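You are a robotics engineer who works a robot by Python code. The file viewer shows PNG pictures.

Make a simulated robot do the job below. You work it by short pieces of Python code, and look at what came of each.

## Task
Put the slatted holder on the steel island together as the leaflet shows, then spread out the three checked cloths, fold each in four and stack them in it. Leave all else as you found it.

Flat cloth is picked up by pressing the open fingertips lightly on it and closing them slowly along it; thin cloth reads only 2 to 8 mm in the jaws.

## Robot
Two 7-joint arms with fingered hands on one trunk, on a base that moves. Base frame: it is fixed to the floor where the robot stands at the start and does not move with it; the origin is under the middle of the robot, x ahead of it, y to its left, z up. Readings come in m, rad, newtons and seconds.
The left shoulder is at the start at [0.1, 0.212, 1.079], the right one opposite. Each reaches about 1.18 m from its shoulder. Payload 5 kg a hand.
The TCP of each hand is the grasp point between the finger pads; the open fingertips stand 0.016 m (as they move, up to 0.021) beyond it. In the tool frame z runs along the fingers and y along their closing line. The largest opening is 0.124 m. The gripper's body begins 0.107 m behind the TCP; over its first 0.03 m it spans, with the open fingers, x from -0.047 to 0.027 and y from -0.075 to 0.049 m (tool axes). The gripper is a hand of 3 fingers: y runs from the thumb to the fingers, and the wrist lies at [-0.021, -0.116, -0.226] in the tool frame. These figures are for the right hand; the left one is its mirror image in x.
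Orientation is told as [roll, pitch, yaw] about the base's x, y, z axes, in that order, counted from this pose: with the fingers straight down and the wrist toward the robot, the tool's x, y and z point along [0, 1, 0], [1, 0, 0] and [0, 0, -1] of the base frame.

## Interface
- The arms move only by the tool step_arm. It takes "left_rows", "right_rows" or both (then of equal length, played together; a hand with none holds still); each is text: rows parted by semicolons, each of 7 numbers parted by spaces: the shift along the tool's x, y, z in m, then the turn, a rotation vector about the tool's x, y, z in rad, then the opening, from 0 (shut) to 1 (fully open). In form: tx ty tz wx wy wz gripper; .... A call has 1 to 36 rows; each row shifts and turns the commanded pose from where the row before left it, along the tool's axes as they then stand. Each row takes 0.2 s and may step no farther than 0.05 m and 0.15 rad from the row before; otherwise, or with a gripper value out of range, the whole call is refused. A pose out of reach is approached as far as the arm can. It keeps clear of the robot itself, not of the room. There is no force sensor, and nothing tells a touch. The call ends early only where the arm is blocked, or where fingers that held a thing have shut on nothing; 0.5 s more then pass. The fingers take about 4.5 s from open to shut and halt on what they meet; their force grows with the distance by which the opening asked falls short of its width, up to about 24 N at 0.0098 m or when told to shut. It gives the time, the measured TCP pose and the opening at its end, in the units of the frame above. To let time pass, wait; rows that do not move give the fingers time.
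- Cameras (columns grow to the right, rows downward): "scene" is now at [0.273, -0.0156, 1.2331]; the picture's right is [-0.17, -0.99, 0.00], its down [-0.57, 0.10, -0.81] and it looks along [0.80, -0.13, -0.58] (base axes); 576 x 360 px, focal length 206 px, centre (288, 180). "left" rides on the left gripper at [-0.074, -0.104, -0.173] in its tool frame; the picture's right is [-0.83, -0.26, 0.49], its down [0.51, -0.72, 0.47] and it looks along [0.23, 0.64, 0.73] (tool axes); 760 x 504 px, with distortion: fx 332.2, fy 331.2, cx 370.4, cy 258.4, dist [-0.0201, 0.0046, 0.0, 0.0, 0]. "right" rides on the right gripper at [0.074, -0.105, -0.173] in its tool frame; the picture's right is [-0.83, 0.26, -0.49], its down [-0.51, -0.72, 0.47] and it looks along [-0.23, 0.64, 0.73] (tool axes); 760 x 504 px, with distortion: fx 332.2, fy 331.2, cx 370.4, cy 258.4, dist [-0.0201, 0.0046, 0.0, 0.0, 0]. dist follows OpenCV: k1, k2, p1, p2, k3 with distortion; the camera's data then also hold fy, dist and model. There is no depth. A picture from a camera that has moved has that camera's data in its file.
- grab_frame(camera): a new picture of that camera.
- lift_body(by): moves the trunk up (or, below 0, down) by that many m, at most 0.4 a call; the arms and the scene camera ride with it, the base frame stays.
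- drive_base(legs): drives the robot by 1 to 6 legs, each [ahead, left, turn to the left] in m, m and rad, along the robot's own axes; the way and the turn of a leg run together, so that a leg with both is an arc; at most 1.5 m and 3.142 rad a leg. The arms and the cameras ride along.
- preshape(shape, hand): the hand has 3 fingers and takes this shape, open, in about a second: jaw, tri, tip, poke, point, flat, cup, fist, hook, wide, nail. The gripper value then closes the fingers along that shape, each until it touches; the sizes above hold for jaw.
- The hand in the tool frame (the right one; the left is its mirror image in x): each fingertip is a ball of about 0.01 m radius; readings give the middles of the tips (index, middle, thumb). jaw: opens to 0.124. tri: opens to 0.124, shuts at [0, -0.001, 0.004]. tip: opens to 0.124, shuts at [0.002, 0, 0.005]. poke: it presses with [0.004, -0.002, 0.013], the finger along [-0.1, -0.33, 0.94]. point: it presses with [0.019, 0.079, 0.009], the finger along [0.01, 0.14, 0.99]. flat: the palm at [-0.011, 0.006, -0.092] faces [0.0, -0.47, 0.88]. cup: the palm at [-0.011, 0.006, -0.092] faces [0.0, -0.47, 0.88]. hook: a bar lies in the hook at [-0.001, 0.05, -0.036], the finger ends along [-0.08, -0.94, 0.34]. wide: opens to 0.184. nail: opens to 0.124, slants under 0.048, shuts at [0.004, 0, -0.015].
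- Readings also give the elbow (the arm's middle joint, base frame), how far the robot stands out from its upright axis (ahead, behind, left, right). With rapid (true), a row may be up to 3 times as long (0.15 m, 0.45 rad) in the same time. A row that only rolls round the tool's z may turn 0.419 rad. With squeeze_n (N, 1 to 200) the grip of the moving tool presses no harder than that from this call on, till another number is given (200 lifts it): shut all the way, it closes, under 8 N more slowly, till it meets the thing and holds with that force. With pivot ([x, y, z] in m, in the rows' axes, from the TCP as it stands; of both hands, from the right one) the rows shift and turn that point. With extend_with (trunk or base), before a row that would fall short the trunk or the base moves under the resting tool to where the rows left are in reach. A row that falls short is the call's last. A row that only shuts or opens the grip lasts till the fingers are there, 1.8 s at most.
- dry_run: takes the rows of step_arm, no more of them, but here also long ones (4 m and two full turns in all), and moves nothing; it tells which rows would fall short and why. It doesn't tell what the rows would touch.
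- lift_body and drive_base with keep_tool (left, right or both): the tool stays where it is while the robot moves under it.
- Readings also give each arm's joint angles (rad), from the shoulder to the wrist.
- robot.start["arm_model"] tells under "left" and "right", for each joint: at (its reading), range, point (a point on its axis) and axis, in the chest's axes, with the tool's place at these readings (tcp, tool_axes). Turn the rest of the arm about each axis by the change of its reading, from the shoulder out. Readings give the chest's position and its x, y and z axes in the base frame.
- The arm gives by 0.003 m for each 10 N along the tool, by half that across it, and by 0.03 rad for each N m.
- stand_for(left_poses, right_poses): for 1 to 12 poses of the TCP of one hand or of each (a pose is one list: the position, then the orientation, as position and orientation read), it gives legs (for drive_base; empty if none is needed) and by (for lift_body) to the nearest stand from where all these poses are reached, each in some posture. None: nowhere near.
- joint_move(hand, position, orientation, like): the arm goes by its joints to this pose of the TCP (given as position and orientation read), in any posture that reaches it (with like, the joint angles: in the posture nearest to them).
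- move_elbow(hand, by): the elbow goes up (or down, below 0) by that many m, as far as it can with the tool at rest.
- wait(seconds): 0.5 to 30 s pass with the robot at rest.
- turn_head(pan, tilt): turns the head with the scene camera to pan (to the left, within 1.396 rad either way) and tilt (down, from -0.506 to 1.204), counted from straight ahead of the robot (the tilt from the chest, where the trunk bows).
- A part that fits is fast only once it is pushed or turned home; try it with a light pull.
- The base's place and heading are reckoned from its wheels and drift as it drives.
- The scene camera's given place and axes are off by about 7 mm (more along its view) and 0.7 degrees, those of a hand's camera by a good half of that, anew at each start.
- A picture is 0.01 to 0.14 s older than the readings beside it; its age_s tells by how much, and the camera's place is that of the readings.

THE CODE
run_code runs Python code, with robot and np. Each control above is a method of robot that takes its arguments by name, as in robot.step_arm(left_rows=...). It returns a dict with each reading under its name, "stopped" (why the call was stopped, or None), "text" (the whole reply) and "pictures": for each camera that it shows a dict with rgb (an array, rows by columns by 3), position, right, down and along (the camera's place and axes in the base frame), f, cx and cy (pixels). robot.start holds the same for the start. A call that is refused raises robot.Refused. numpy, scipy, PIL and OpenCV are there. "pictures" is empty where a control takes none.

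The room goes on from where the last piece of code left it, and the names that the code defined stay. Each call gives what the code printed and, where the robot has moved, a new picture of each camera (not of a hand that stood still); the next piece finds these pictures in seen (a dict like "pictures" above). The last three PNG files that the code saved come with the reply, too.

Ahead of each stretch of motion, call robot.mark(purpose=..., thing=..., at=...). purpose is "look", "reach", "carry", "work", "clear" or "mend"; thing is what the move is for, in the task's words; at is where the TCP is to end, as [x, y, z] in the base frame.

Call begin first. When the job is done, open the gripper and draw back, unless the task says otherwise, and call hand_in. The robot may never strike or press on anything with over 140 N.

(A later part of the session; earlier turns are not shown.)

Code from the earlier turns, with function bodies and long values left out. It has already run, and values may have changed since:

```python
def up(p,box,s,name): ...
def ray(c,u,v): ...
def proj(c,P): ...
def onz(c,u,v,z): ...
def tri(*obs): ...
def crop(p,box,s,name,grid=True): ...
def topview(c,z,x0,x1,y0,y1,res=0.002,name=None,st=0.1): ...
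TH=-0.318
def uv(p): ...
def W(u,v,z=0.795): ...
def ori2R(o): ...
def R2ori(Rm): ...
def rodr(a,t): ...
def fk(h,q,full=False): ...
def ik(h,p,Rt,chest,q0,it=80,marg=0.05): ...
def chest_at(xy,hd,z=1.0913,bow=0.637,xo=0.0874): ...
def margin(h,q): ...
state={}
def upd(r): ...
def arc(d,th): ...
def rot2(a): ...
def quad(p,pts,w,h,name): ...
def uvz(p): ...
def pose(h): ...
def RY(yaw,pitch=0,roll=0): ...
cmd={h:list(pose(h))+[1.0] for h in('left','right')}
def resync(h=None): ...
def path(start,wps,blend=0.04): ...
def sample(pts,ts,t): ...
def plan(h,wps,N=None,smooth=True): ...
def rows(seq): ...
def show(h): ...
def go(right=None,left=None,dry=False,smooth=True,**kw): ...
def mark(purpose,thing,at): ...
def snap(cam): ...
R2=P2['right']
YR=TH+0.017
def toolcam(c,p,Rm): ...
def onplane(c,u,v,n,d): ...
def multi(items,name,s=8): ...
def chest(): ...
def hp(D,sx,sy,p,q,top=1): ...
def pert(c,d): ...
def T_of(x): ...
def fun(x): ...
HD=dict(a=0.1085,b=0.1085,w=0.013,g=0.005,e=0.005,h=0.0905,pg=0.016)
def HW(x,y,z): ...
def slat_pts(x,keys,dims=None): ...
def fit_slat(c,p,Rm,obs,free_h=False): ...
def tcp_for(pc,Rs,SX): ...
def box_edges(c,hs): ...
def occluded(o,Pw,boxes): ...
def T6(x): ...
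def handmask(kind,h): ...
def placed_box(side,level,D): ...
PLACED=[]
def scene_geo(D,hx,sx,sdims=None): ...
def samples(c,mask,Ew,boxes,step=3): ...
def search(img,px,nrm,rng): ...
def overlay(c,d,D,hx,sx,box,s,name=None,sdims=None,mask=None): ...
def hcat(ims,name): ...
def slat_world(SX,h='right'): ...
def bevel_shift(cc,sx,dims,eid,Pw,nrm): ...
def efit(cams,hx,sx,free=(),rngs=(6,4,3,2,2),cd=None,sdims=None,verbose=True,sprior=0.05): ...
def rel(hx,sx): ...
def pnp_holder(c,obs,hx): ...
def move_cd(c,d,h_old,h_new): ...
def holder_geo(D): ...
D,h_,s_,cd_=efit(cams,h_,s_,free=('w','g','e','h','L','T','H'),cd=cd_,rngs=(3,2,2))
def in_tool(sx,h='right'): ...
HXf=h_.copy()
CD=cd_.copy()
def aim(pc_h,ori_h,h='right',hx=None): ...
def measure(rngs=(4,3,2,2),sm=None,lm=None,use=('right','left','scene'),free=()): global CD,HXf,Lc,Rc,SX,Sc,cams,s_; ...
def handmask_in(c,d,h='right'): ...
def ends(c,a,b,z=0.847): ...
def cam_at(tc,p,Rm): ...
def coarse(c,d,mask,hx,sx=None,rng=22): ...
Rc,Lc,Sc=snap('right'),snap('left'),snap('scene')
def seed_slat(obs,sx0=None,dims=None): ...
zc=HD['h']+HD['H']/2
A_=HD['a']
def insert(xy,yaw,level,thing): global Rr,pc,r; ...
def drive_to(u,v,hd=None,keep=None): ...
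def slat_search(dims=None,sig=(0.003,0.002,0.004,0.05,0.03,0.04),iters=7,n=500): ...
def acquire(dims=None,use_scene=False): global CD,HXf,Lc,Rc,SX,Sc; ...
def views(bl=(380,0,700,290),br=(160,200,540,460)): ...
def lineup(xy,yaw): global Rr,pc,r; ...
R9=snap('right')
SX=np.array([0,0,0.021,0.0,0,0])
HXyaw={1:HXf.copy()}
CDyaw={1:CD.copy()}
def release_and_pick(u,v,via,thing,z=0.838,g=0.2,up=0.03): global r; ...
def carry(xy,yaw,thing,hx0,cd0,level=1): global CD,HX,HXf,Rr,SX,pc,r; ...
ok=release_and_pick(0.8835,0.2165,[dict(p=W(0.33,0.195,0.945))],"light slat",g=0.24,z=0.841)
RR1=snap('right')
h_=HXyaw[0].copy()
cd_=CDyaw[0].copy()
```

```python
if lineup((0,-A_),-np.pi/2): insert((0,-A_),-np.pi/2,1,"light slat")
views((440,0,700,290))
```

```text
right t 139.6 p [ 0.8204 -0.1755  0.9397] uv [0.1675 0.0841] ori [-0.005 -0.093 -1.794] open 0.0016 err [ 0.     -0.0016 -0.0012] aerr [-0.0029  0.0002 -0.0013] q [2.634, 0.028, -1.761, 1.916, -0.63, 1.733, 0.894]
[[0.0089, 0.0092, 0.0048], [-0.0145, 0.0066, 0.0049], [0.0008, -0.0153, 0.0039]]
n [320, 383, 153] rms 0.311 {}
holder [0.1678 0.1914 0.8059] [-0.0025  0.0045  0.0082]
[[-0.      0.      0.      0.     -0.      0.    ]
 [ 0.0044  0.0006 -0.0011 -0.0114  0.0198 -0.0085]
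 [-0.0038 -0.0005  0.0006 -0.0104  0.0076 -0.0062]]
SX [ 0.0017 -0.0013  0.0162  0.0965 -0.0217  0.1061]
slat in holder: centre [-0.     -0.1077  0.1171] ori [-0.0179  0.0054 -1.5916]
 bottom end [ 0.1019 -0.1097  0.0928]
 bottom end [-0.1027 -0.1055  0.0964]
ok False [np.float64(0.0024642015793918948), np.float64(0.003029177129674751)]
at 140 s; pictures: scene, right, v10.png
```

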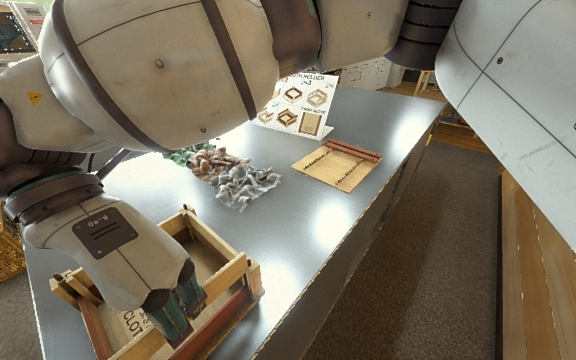

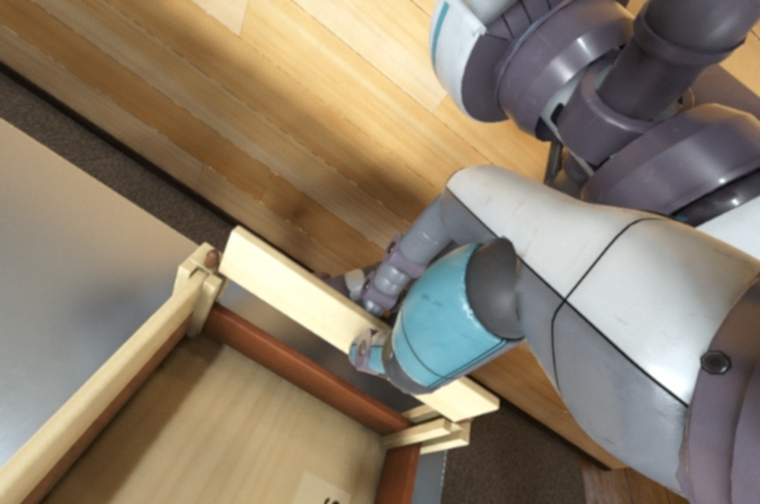

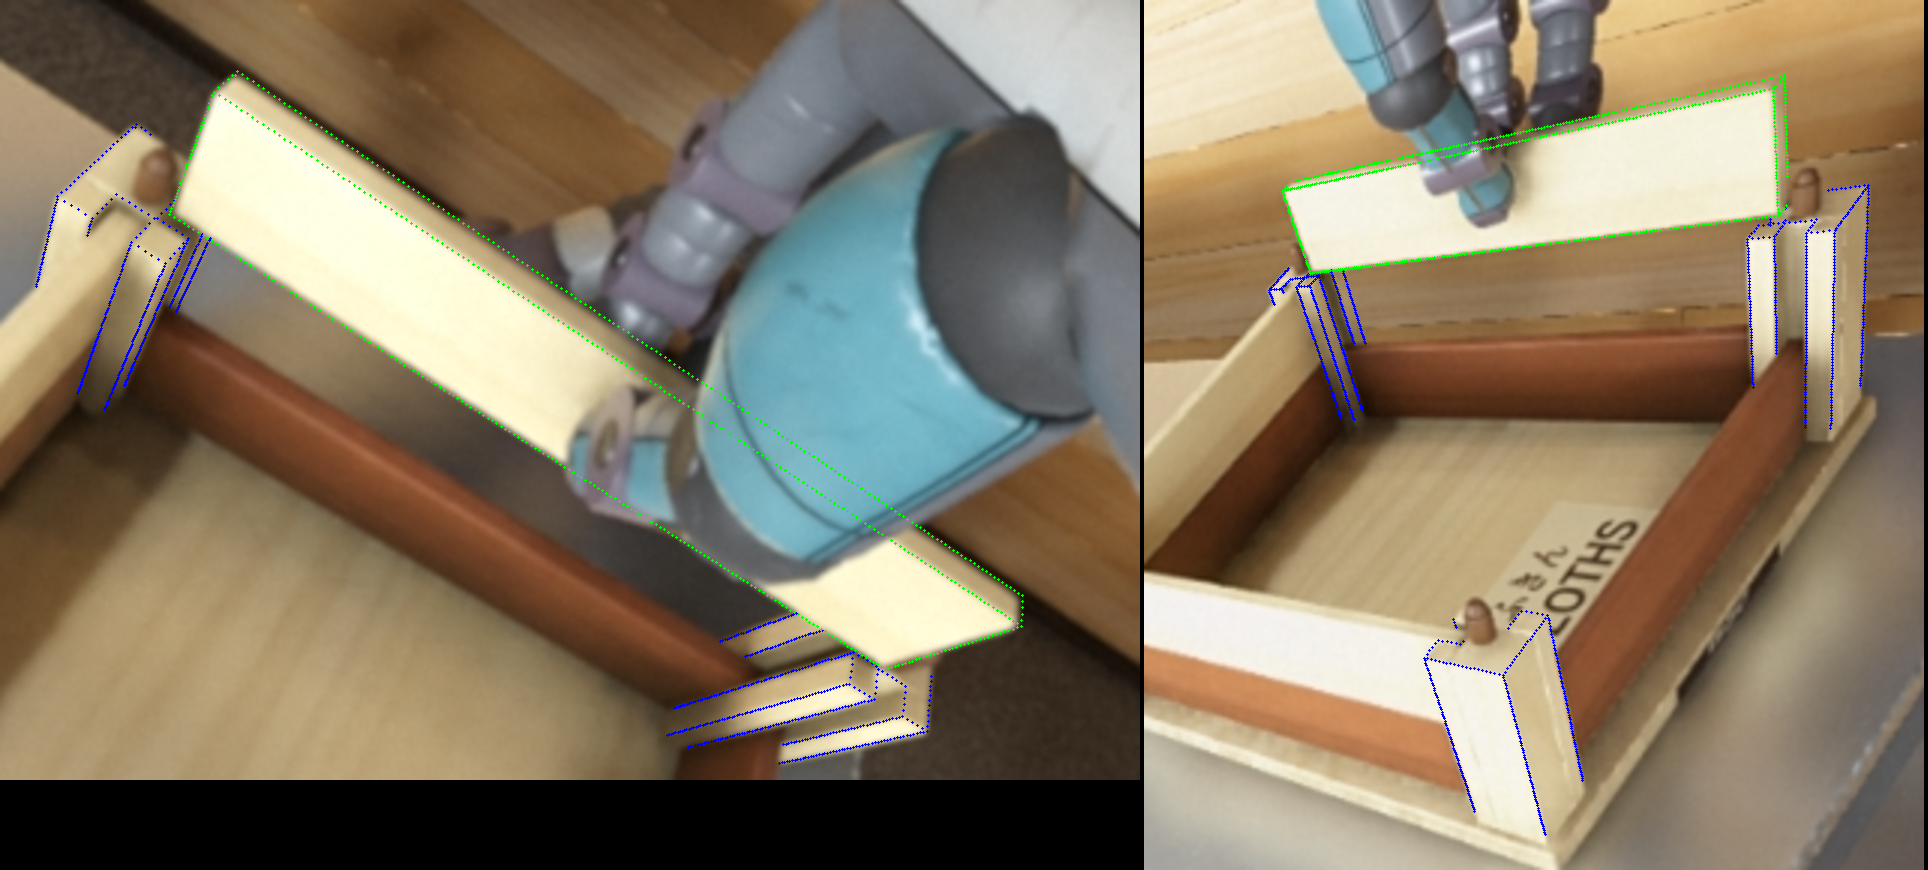

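```python
keep=SX.copy()
for init in (np.array([0.002,-0.0019,0.0163,0.0844,-0.0056,0.0899]),keep):
    SX=init.copy(); pc,Rr=measure(rngs=(3,2,2,2))
hcat([overlay(Lc,CD[1],HD,HXf,s_,(475,50,520,110),10),overlay(Lc,CD[1],HD,HXf,s_,(630,15,690,90),10),overlay(Sc,CD[2],HD,HXf,s_,(205,235,275,305),10)],'a.png')
hcat([overlay(Rc,CD[0],HD,HXf,s_,(180,215,260,300),10),overlay(Rc,CD[0],HD,HXf,s_,(415,370,510,455),10)],'b.png')
```

```text
n [320, 387, 155] rms 0.316 {}
holder [0.1679 0.1914 0.806 ] [-0.002   0.0041  0.008 ]
[[-0.      0.      0.      0.     -0.      0.    ]
 [ 0.0046  0.0007 -0.0012 -0.0115  0.0198 -0.0088]
 [-0.0037 -0.0005  0.0005 -0.0102  0.0075 -0.0062]]
SX [ 0.0017 -0.0013  0.0162  0.0968 -0.0217  0.1061]
slat in holder: centre [ 0.     -0.1077  0.1171] ori [-0.0182  0.0052 -1.5914]
 bottom end [ 0.1019 -0.1096  0.0928]
 bottom end [-0.1027 -0.1054  0.0965]
n [322, 377, 154] rms 0.313 {}
holder [0.1678 0.1914 0.8059] [-0.0022  0.0049  0.0081]
[[-0.     -0.      0.      0.     -0.      0.    ]
 [ 0.0045  0.0005 -0.001  -0.011   0.02   -0.0085]
 [-0.0041 -0.0006  0.0005 -0.01    0.0069 -0.0064]]
SX [ 0.0018 -0.0013  0.0163  0.0971 -0.0219  0.1062]
slat in holder: centre [-0.     -0.1077  0.1171] ori [-0.0176  0.0057 -1.5916]
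 bottom end [ 0.1018 -0.1097  0.0928]
 bottom end [-0.1027 -0.1055  0.0964]
at 140 s; pictures: a.png, b.png
```

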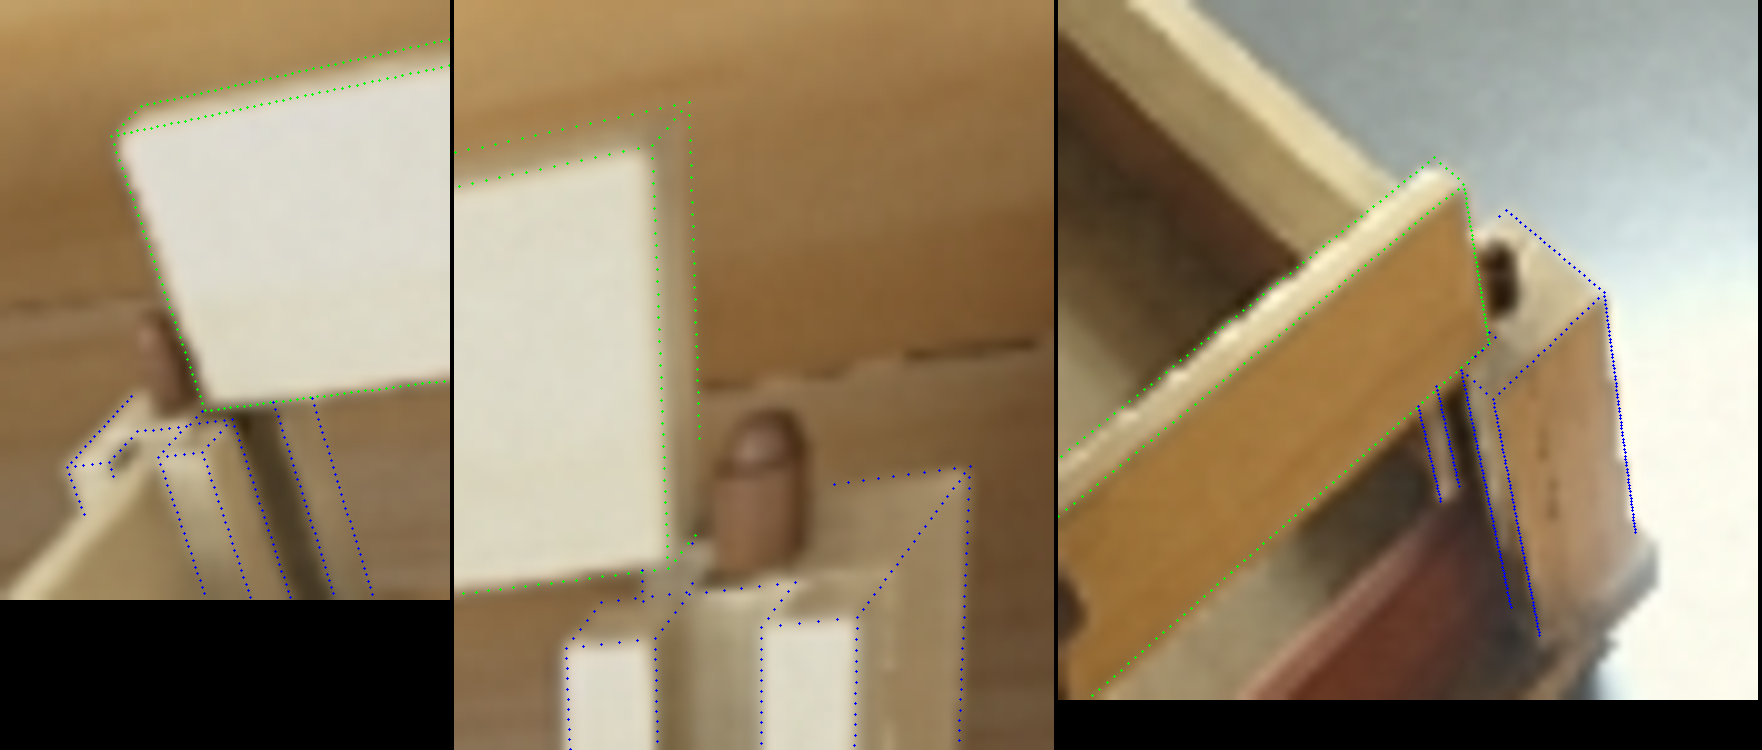

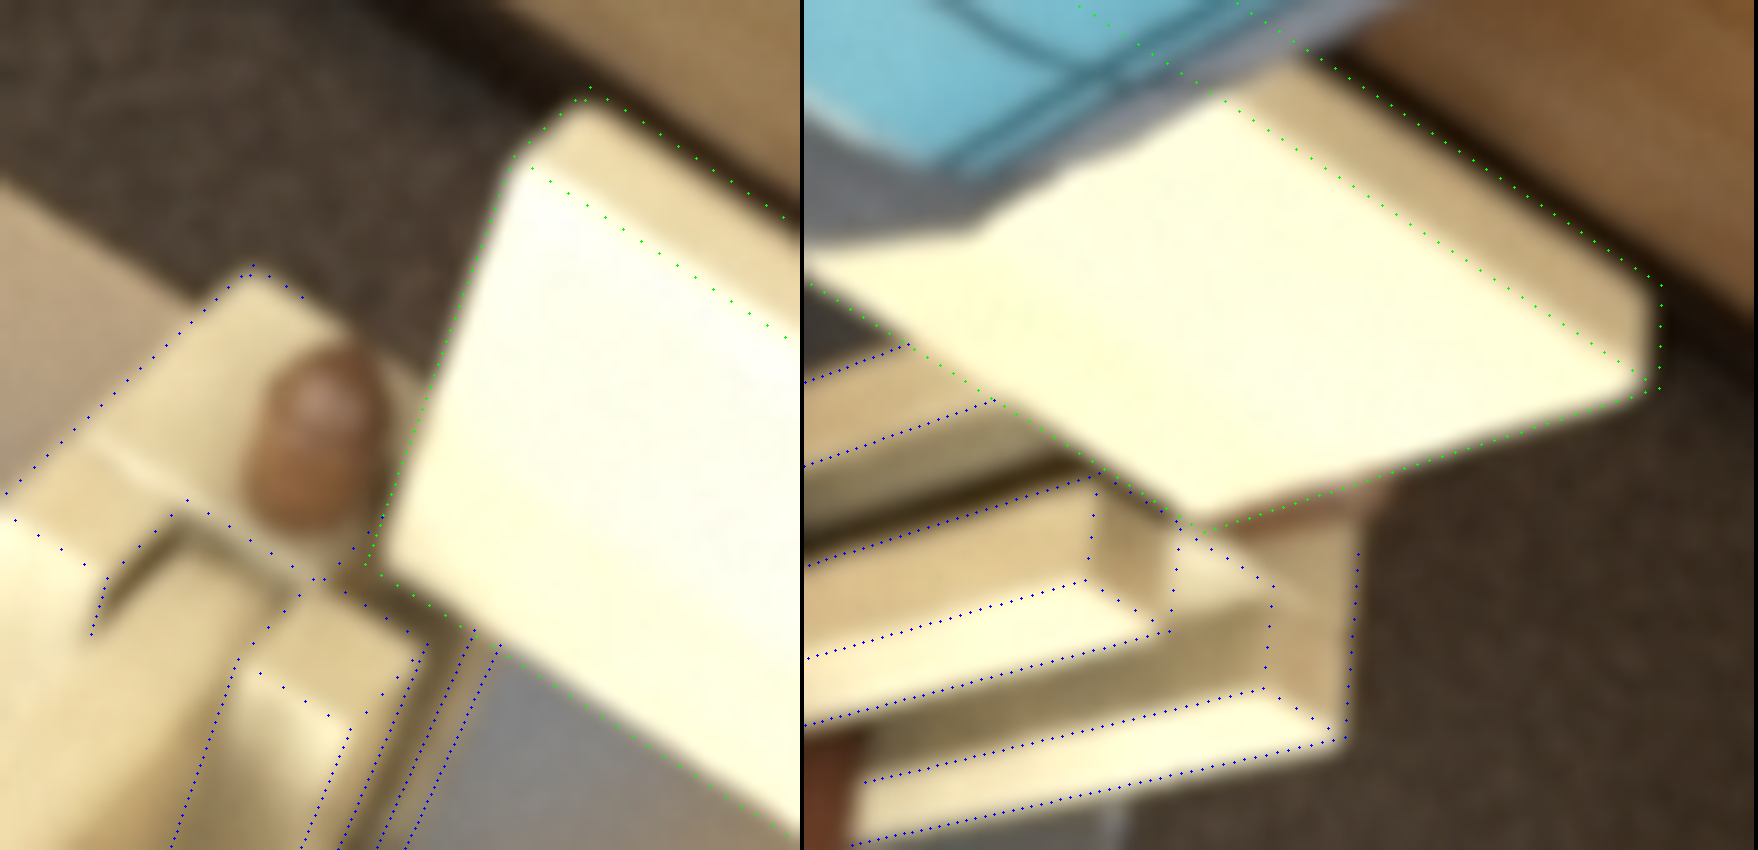

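```python
r=go(right=[dict(**aim([0,-A_,zc+0.003],[0,0,-np.pi/2]),n=2)],smooth=False); print(state['right_fingertips'])
pc,Rr=measure()
ends_=[pc+Rr@np.array([e_*0.1023,0,0.0225]) for e_ in(1,-1)]
if max(abs(e_[1]+A_) for e_ in ends_)<0.0015: insert((0,-A_),-np.pi/2,1,"light slat")
views((440,0,700,290))
```

```text
right t 140.4 p [ 0.8195 -0.1762  0.9406] uv [0.1669 0.0831] ori [ 0.009 -0.098 -1.773] open 0.0016 err [-0.0004 -0.0016 -0.0009] aerr [0.0001 0.0025 0.0001] q [2.639, 0.016, -1.761, 1.916, -0.635, 1.747, 0.89]
[[0.0089, 0.0092, 0.0048], [-0.0145, 0.0066, 0.0049], [0.0008, -0.0153, 0.0039]]
n [309, 370, 160] rms 0.315 {}
holder [0.1681 0.191  0.8056] [-0.0038  0.0055  0.0068]
[[-0.     -0.      0.      0.     -0.      0.    ]
 [ 0.0054  0.0009 -0.0019 -0.0127  0.0209 -0.0098]
 [-0.0045 -0.0004  0.0006 -0.0112  0.0063 -0.0077]]
SX [ 0.0017 -0.0012  0.0166  0.0946 -0.0221  0.1068]
slat in holder: centre [-0.0007 -0.1086  0.1179] ori [-0.0029  0.0014 -1.5686]
 bottom end [ 0.1015 -0.1084  0.0951]
 bottom end [-0.103  -0.1088  0.0957]
right t 141.5 p [ 0.8199 -0.1759  0.9293] uv [0.1672 0.0836] ori [ 0.009 -0.098 -1.773] open 0.0016 err [-0.0006 -0.0013 -0.001 ] aerr [0.0023 0.0048 0.0023] q [2.623, 0.012, -1.773, 1.918, -0.651, 1.737, 0.89]
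n [314, 374, 157] rms 0.318 {}
holder [0.1681 0.1913 0.806 ] [-0.0015  0.0044  0.0065]
[[-0.      0.      0.      0.     -0.      0.    ]
 [ 0.0053  0.0003 -0.0006 -0.01    0.0205 -0.0102]
 [-0.0047 -0.0009  0.0001 -0.0091  0.0058 -0.0077]]
SX [ 0.0018 -0.0013  0.0165  0.0959 -0.022   0.1073]
slat in holder: centre [-0.0001 -0.108   0.1066] ori [-0.0035  0.0002 -1.5689]
 bottom end [ 0.1021 -0.1078  0.0837]
 bottom end [-0.1025 -0.1082  0.0844]
right t 142.7 p [ 0.8202 -0.176   0.8914] uv [0.1675 0.0836] ori [ 0.015 -0.094 -1.775] open 0.0022 err [-0.0003 -0.0014  0.0012] aerr [ 0.005  -0.0018  0.0009] q [2.587, -0.005, -1.822, 1.927, -0.703, 1.688, 0.888]
n [317, 348, 148] rms 0.332 {}
holder [0.1682 0.1916 0.806 ] [0.0003 0.0015 0.0077]
[[ 0.      0.      0.     -0.     -0.      0.    ]
 [ 0.0036  0.0001 -0.0003 -0.0082  0.0159 -0.0089]
 [-0.0034 -0.005  -0.0041  0.0025  0.0033 -0.002 ]]
SX [ 0.0013 -0.0011  0.0166  0.1023 -0.0194  0.1065]
slat in holder: centre [-0.     -0.1083  0.0687] ori [ 0.0016  0.0091 -1.5704]
 bottom end [ 0.1023 -0.1081  0.0464]
 bottom end [-0.1023 -0.1081  0.0461]
at 143 s; pictures: scene, right, v11.png
```

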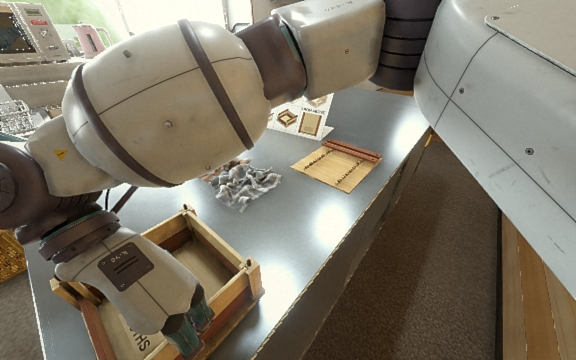

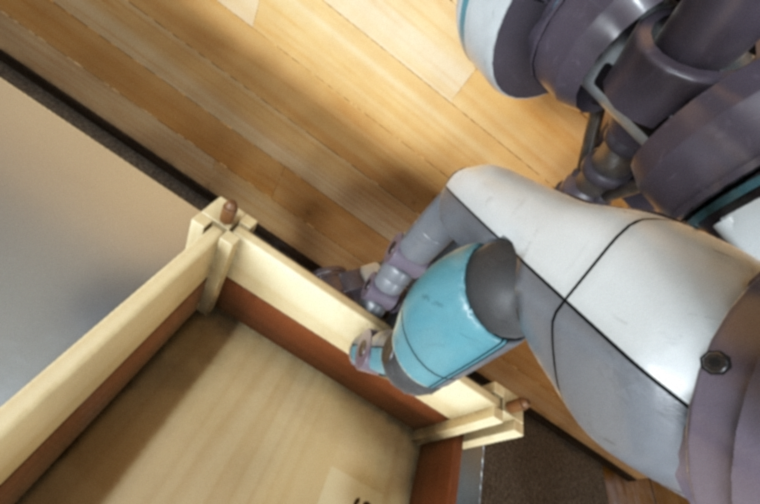

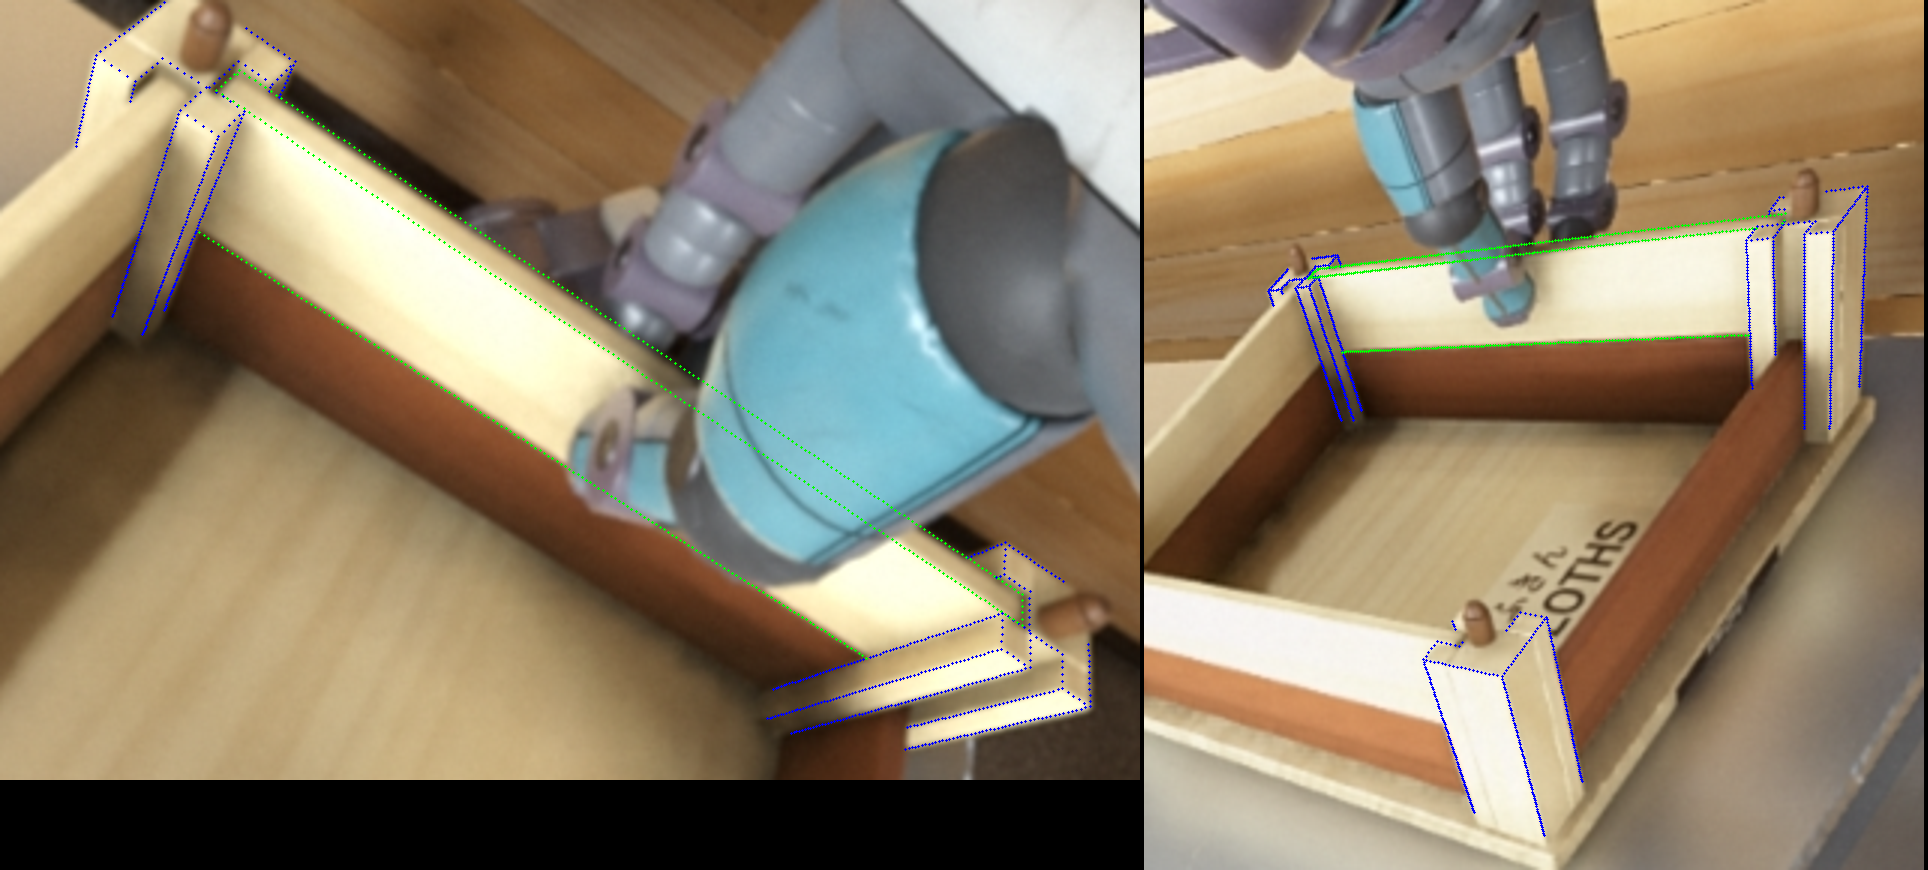

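```python
PLACED.append(('R',1)); HXyaw[-1]=HXf.copy(); CDyaw[-1]=CD.copy(); CDyaw[-1][2]=[-0.0047,-0.0009,0.0001,-0.0091,0.0058,-0.0077]
p_=cmd['right'][0]
mark("clear","light slat",p_+[0,0,0.06])
r=go(right=[dict(g=0.3,n=1)])
mark("reach","rail",W(0.912,0.217,0.82))
r=go(right=[dict(p=p_+[0,0,0.03],v=0.025),dict(p=W(0.19,0.095,0.955)),dict(p=W(0.36,0.14,0.955),R=RY(TH-1.1),g=0.36),dict(p=W(0.87,0.217,0.90),R=RY(YR-0.012)),dict(p=W(0.912,0.217,0.855),v=0.025)])
print(state['right_fingertips'])
RR2=snap('right'); crop(RR2,(150,150,540,480),4,'a.png')
```

```text
right t 144.3 p [ 0.8202 -0.1758  0.8893] uv [0.1674 0.0837] ori [ 0.015 -0.094 -1.775] open 0.0371 err [-0.0003 -0.0012 -0.0009] aerr [ 0.005  -0.0018  0.0009] q [2.585, -0.005, -1.826, 1.929, -0.707, 1.686, 0.888]
right t 149.4 p [ 1.5695 -0.2818  0.8544] uv [0.9123 0.2173] ori [ 0.     0.002 -0.314] open 0.0442 err [ 0.0004  0.0002 -0.0006] aerr [ 0.0006  0.0019 -0.001 ] q [2.436, 0.545, -2.033, 1.105, -1.894, 1.232, -1.672]
[[0.0081, 0.0316, 0.006], [-0.0157, 0.0317, 0.0046], [-0.0004, -0.0324, 0.0032]]
at 149 s; pictures: scene, right, a.png
```

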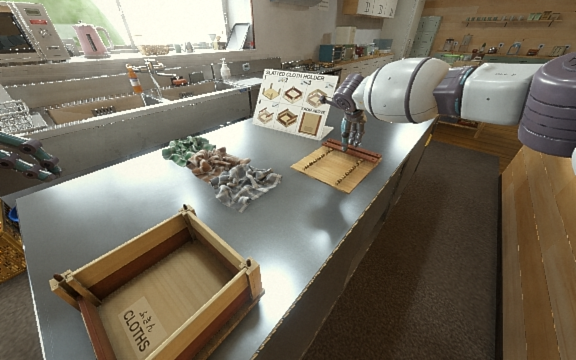

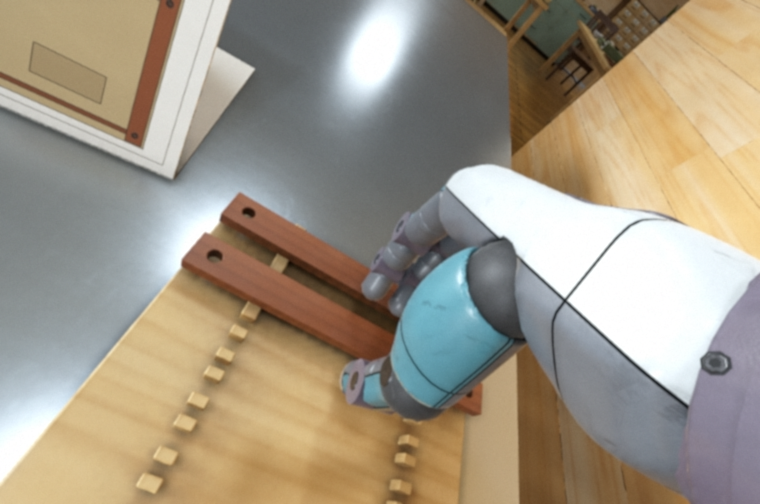

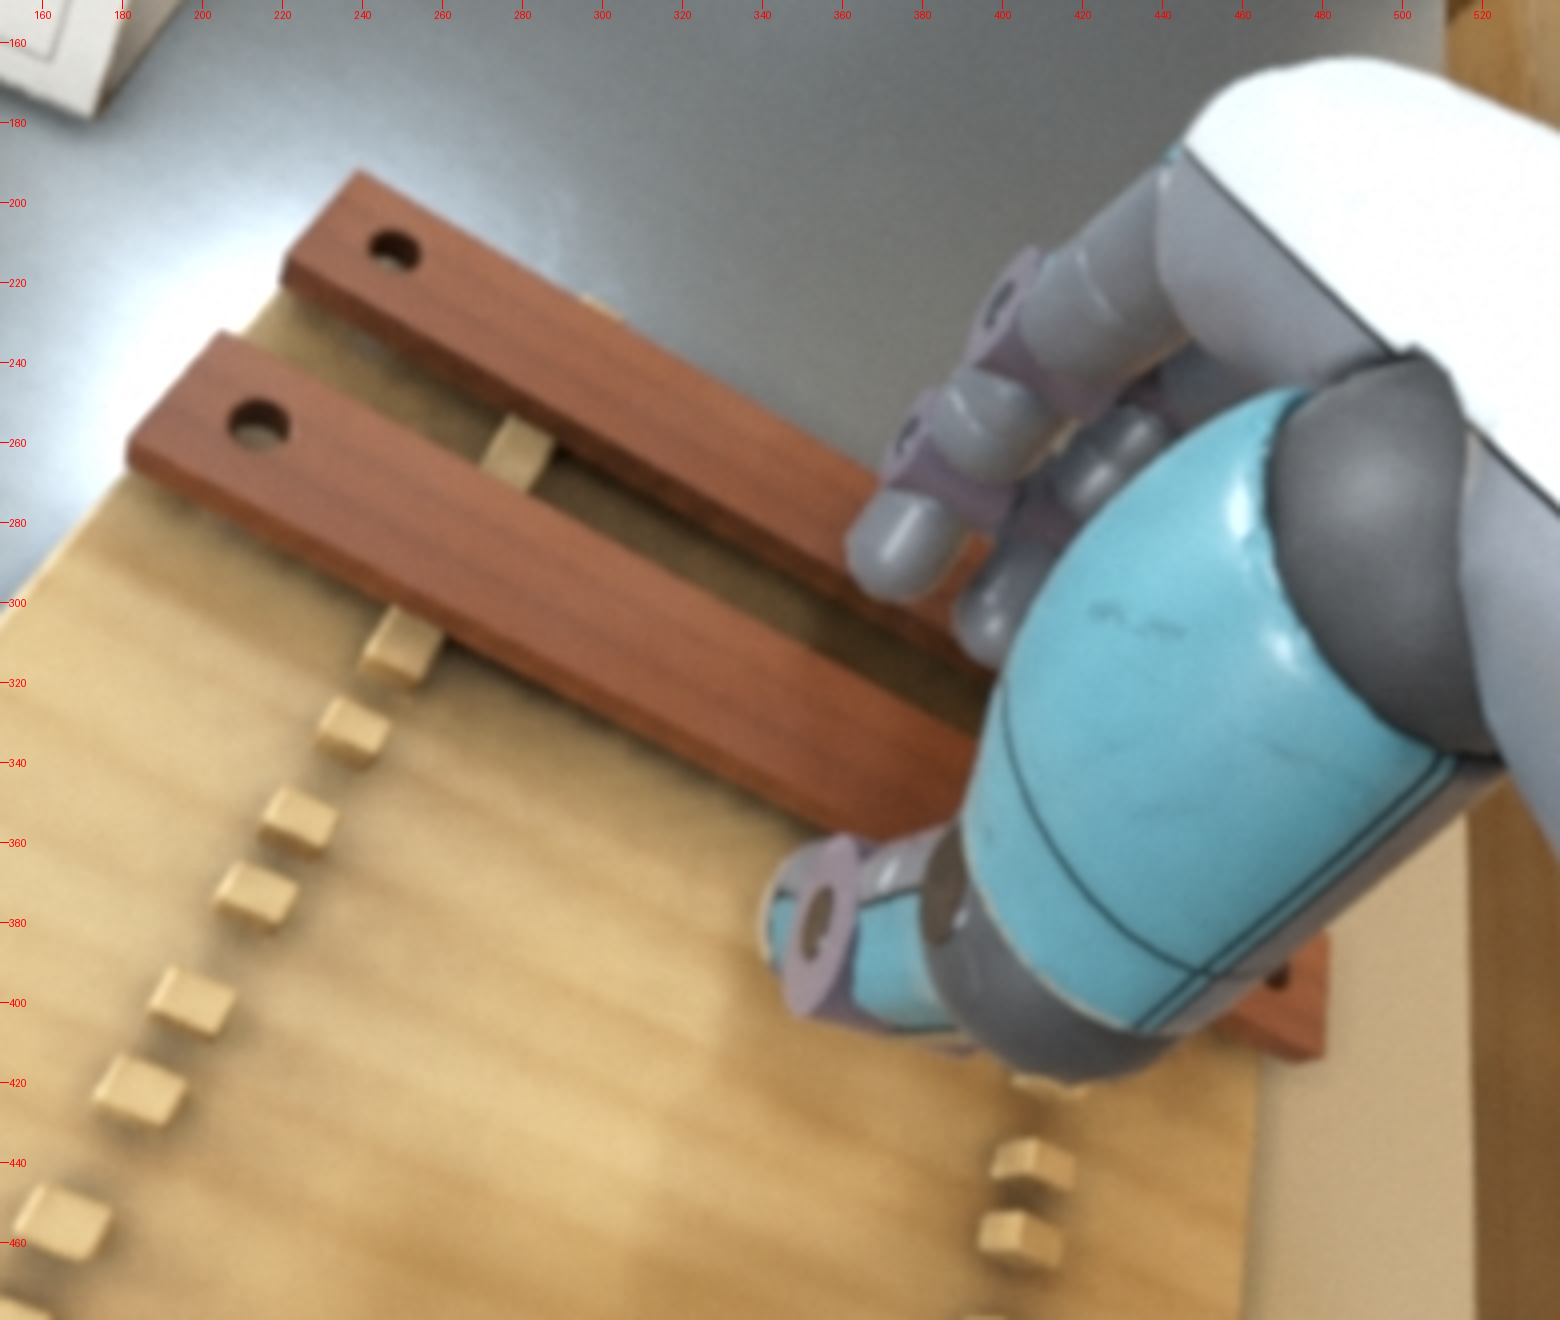

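```python
print(state['t'],pose('right')[0],cmd['right'][0])
g_=dict(RR2); g_['rgb']=(255*(RR2['rgb']/255.)**0.6).astype(np.uint8)
crop(g_,(170,185,310,345),8,'a.png')
g2=dict(RR1); g2['rgb']=(255*(RR1['rgb']/255.)**0.6).astype(np.uint8)
crop(g2,(270,195,335,255),12,'b.png')
for z in (0.817,0.82):
    print(z,[uv(onz(RR2,*a,z)) for a in [(214,255.5),(468.5,392),(181.5,259),(205,232),(480.5,413.5),(248,212),(221,213.5),(239,191.5)]])
print(uvz(tri((RR2,214,255.5),(R9,262.3,197),(R2,197.7,93))[0]))
for z in (0.808,0.8115,0.815): print(z,[uv(onz(RR2,*a,z)) for a in [(241,314),(253.5,320),(248,301),(277,253),(288,259),(229,331),(235,323.5)]])
```

```text
149.4 [ 1.5695 -0.2818  0.8544] [ 1.5691 -0.282   0.855 ]
0.817 [array([0.9225, 0.327 ]), array([0.9241, 0.1045]), array([0.9093, 0.3411]), array([0.9348, 0.3411]), array([0.9121, 0.0904]), array([0.9682, 0.3273]), array([0.9547, 0.3412]), array([0.9808, 0.3419])]
0.82 [array([0.9209, 0.3265]), array([0.9224, 0.1072]), array([0.9079, 0.3404]), array([0.933 , 0.3404]), array([0.9106, 0.0932]), array([0.966 , 0.3268]), array([0.9526, 0.3405]), array([0.9784, 0.3412])]
[0.9201 0.3246 0.8232]
0.808 [array([0.899 , 0.2922]), array([0.8992, 0.2832]), array([0.9094, 0.2928]), array([0.9553, 0.2934]), array([0.9555, 0.2839]), array([0.8854, 0.2929]), array([0.8914, 0.2922])]
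0.8115 [array([0.8975, 0.2921]), array([0.8978, 0.2833]), array([0.9078, 0.2927]), array([0.9529, 0.2934]), array([0.9532, 0.284 ]), array([0.8841, 0.2929]), array([0.8901, 0.2922])]
0.815 [array([0.8961, 0.2921]), array([0.8963, 0.2834]), array([0.9062, 0.2927]), array([0.9506, 0.2933]), array([0.9508, 0.2841]), array([0.8829, 0.2929]), array([0.8888, 0.2922])]
at 149 s; pictures: a.png, b.png
```

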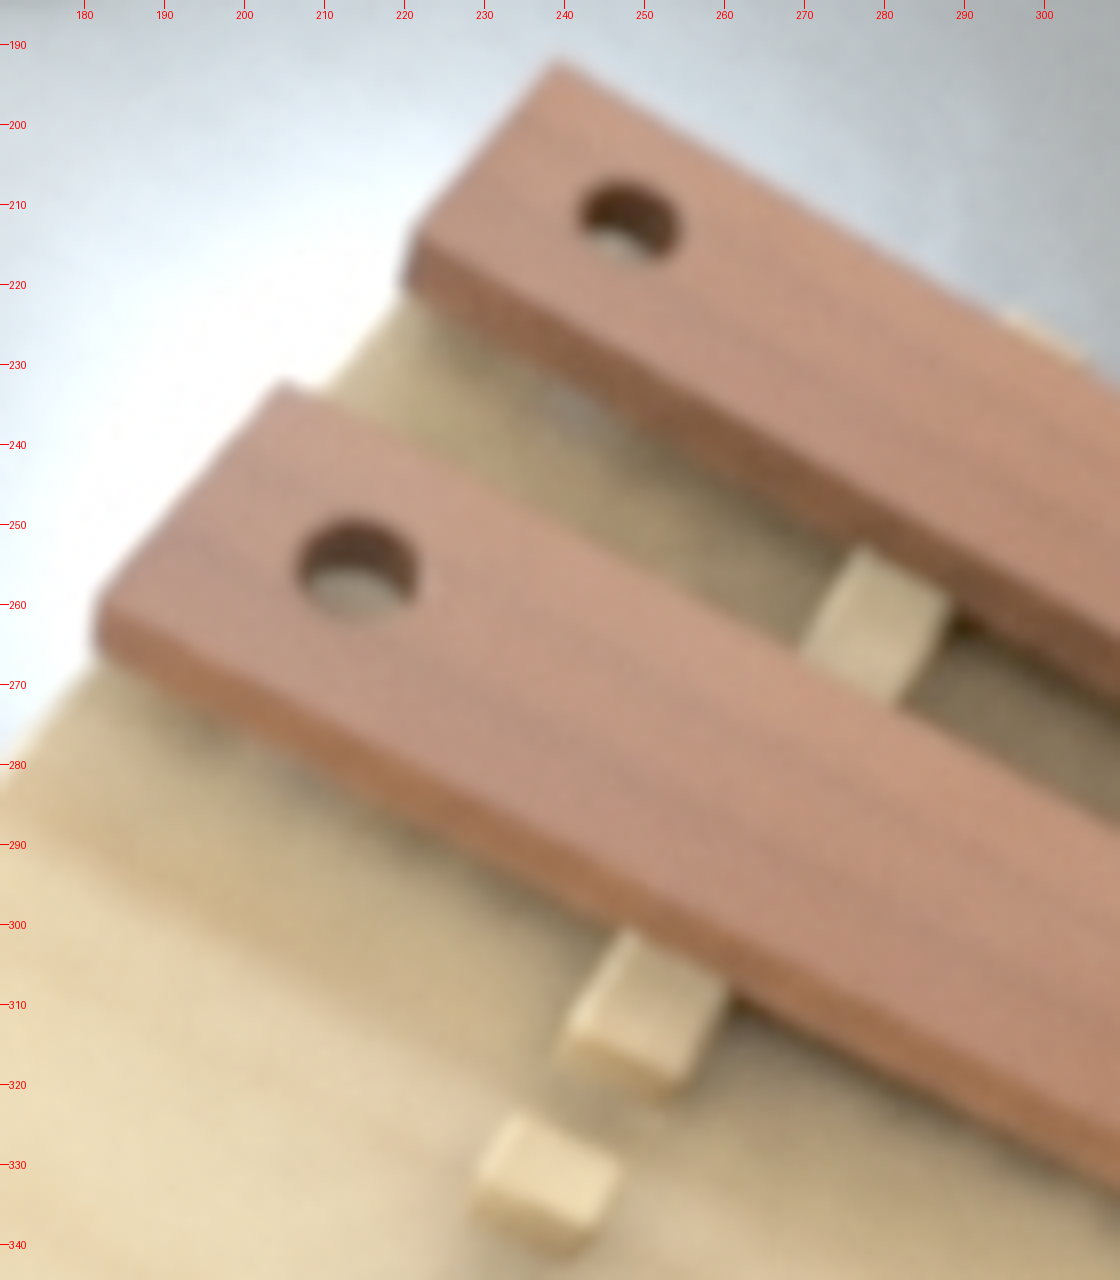

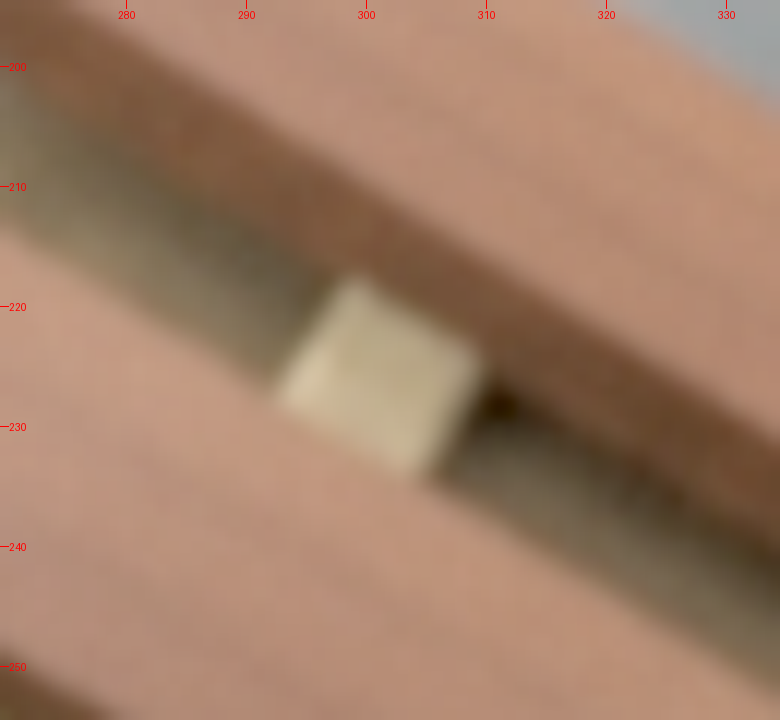

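```python
RLd=np.array([0.246,0.026,0.0105])
yr=TH+0.008
r=go(right=[dict(p=W(0.9162,0.217,0.835),R=RY(yr),g=0.265,n=2),dict(p=W(0.9158,0.217,0.8315),n=1),dict(p=W(0.9095,0.217,0.8285),n=1),dict(p=W(0.9028,0.217,0.8222),n=2)],smooth=False)
print(state['right_fingertips'])
if pose('right')[0][2]<0.8245:
    r=go(right=[dict(p=W(0.9055,0.217,0.8218),g=0.0,n=2),dict(n=3)],smooth=False,squeeze_n=16); print(state['right_fingertips'])
RR3=snap('right'); crop(RR3,(150,150,560,480),4,'a.png')
```

```text
right t 151.1 p [ 1.5607 -0.2789  0.8215] uv [0.903  0.2173] ori [ 0.    -0.004 -0.305] open 0.0347 err [ 0.0003  0.0003 -0.0007] aerr [-0.0012 -0.0038  0.005 ] q [2.426, 0.545, -2.073, 1.143, -1.908, 1.197, -1.62]
[[0.0084, 0.0264, 0.0054], [-0.0159, 0.0285, 0.0046], [-0.0001, -0.029, 0.004]]
right t 152.3 p [ 1.563  -0.2803  0.8211] uv [0.9056 0.2167] ori [ 0.    -0.002 -0.305] open 0.0215 err [ 0.0001 -0.0003 -0.0007] aerr [-0.0006 -0.0019  0.005 ] q [2.423, 0.545, -2.072, 1.133, -1.904, 1.194, -1.628]
[[0.0088, 0.0207, 0.0043], [-0.0157, 0.0199, 0.0048], [-0.0003, -0.0207, 0.0031]]
at 152 s; pictures: scene, right, a.png
```

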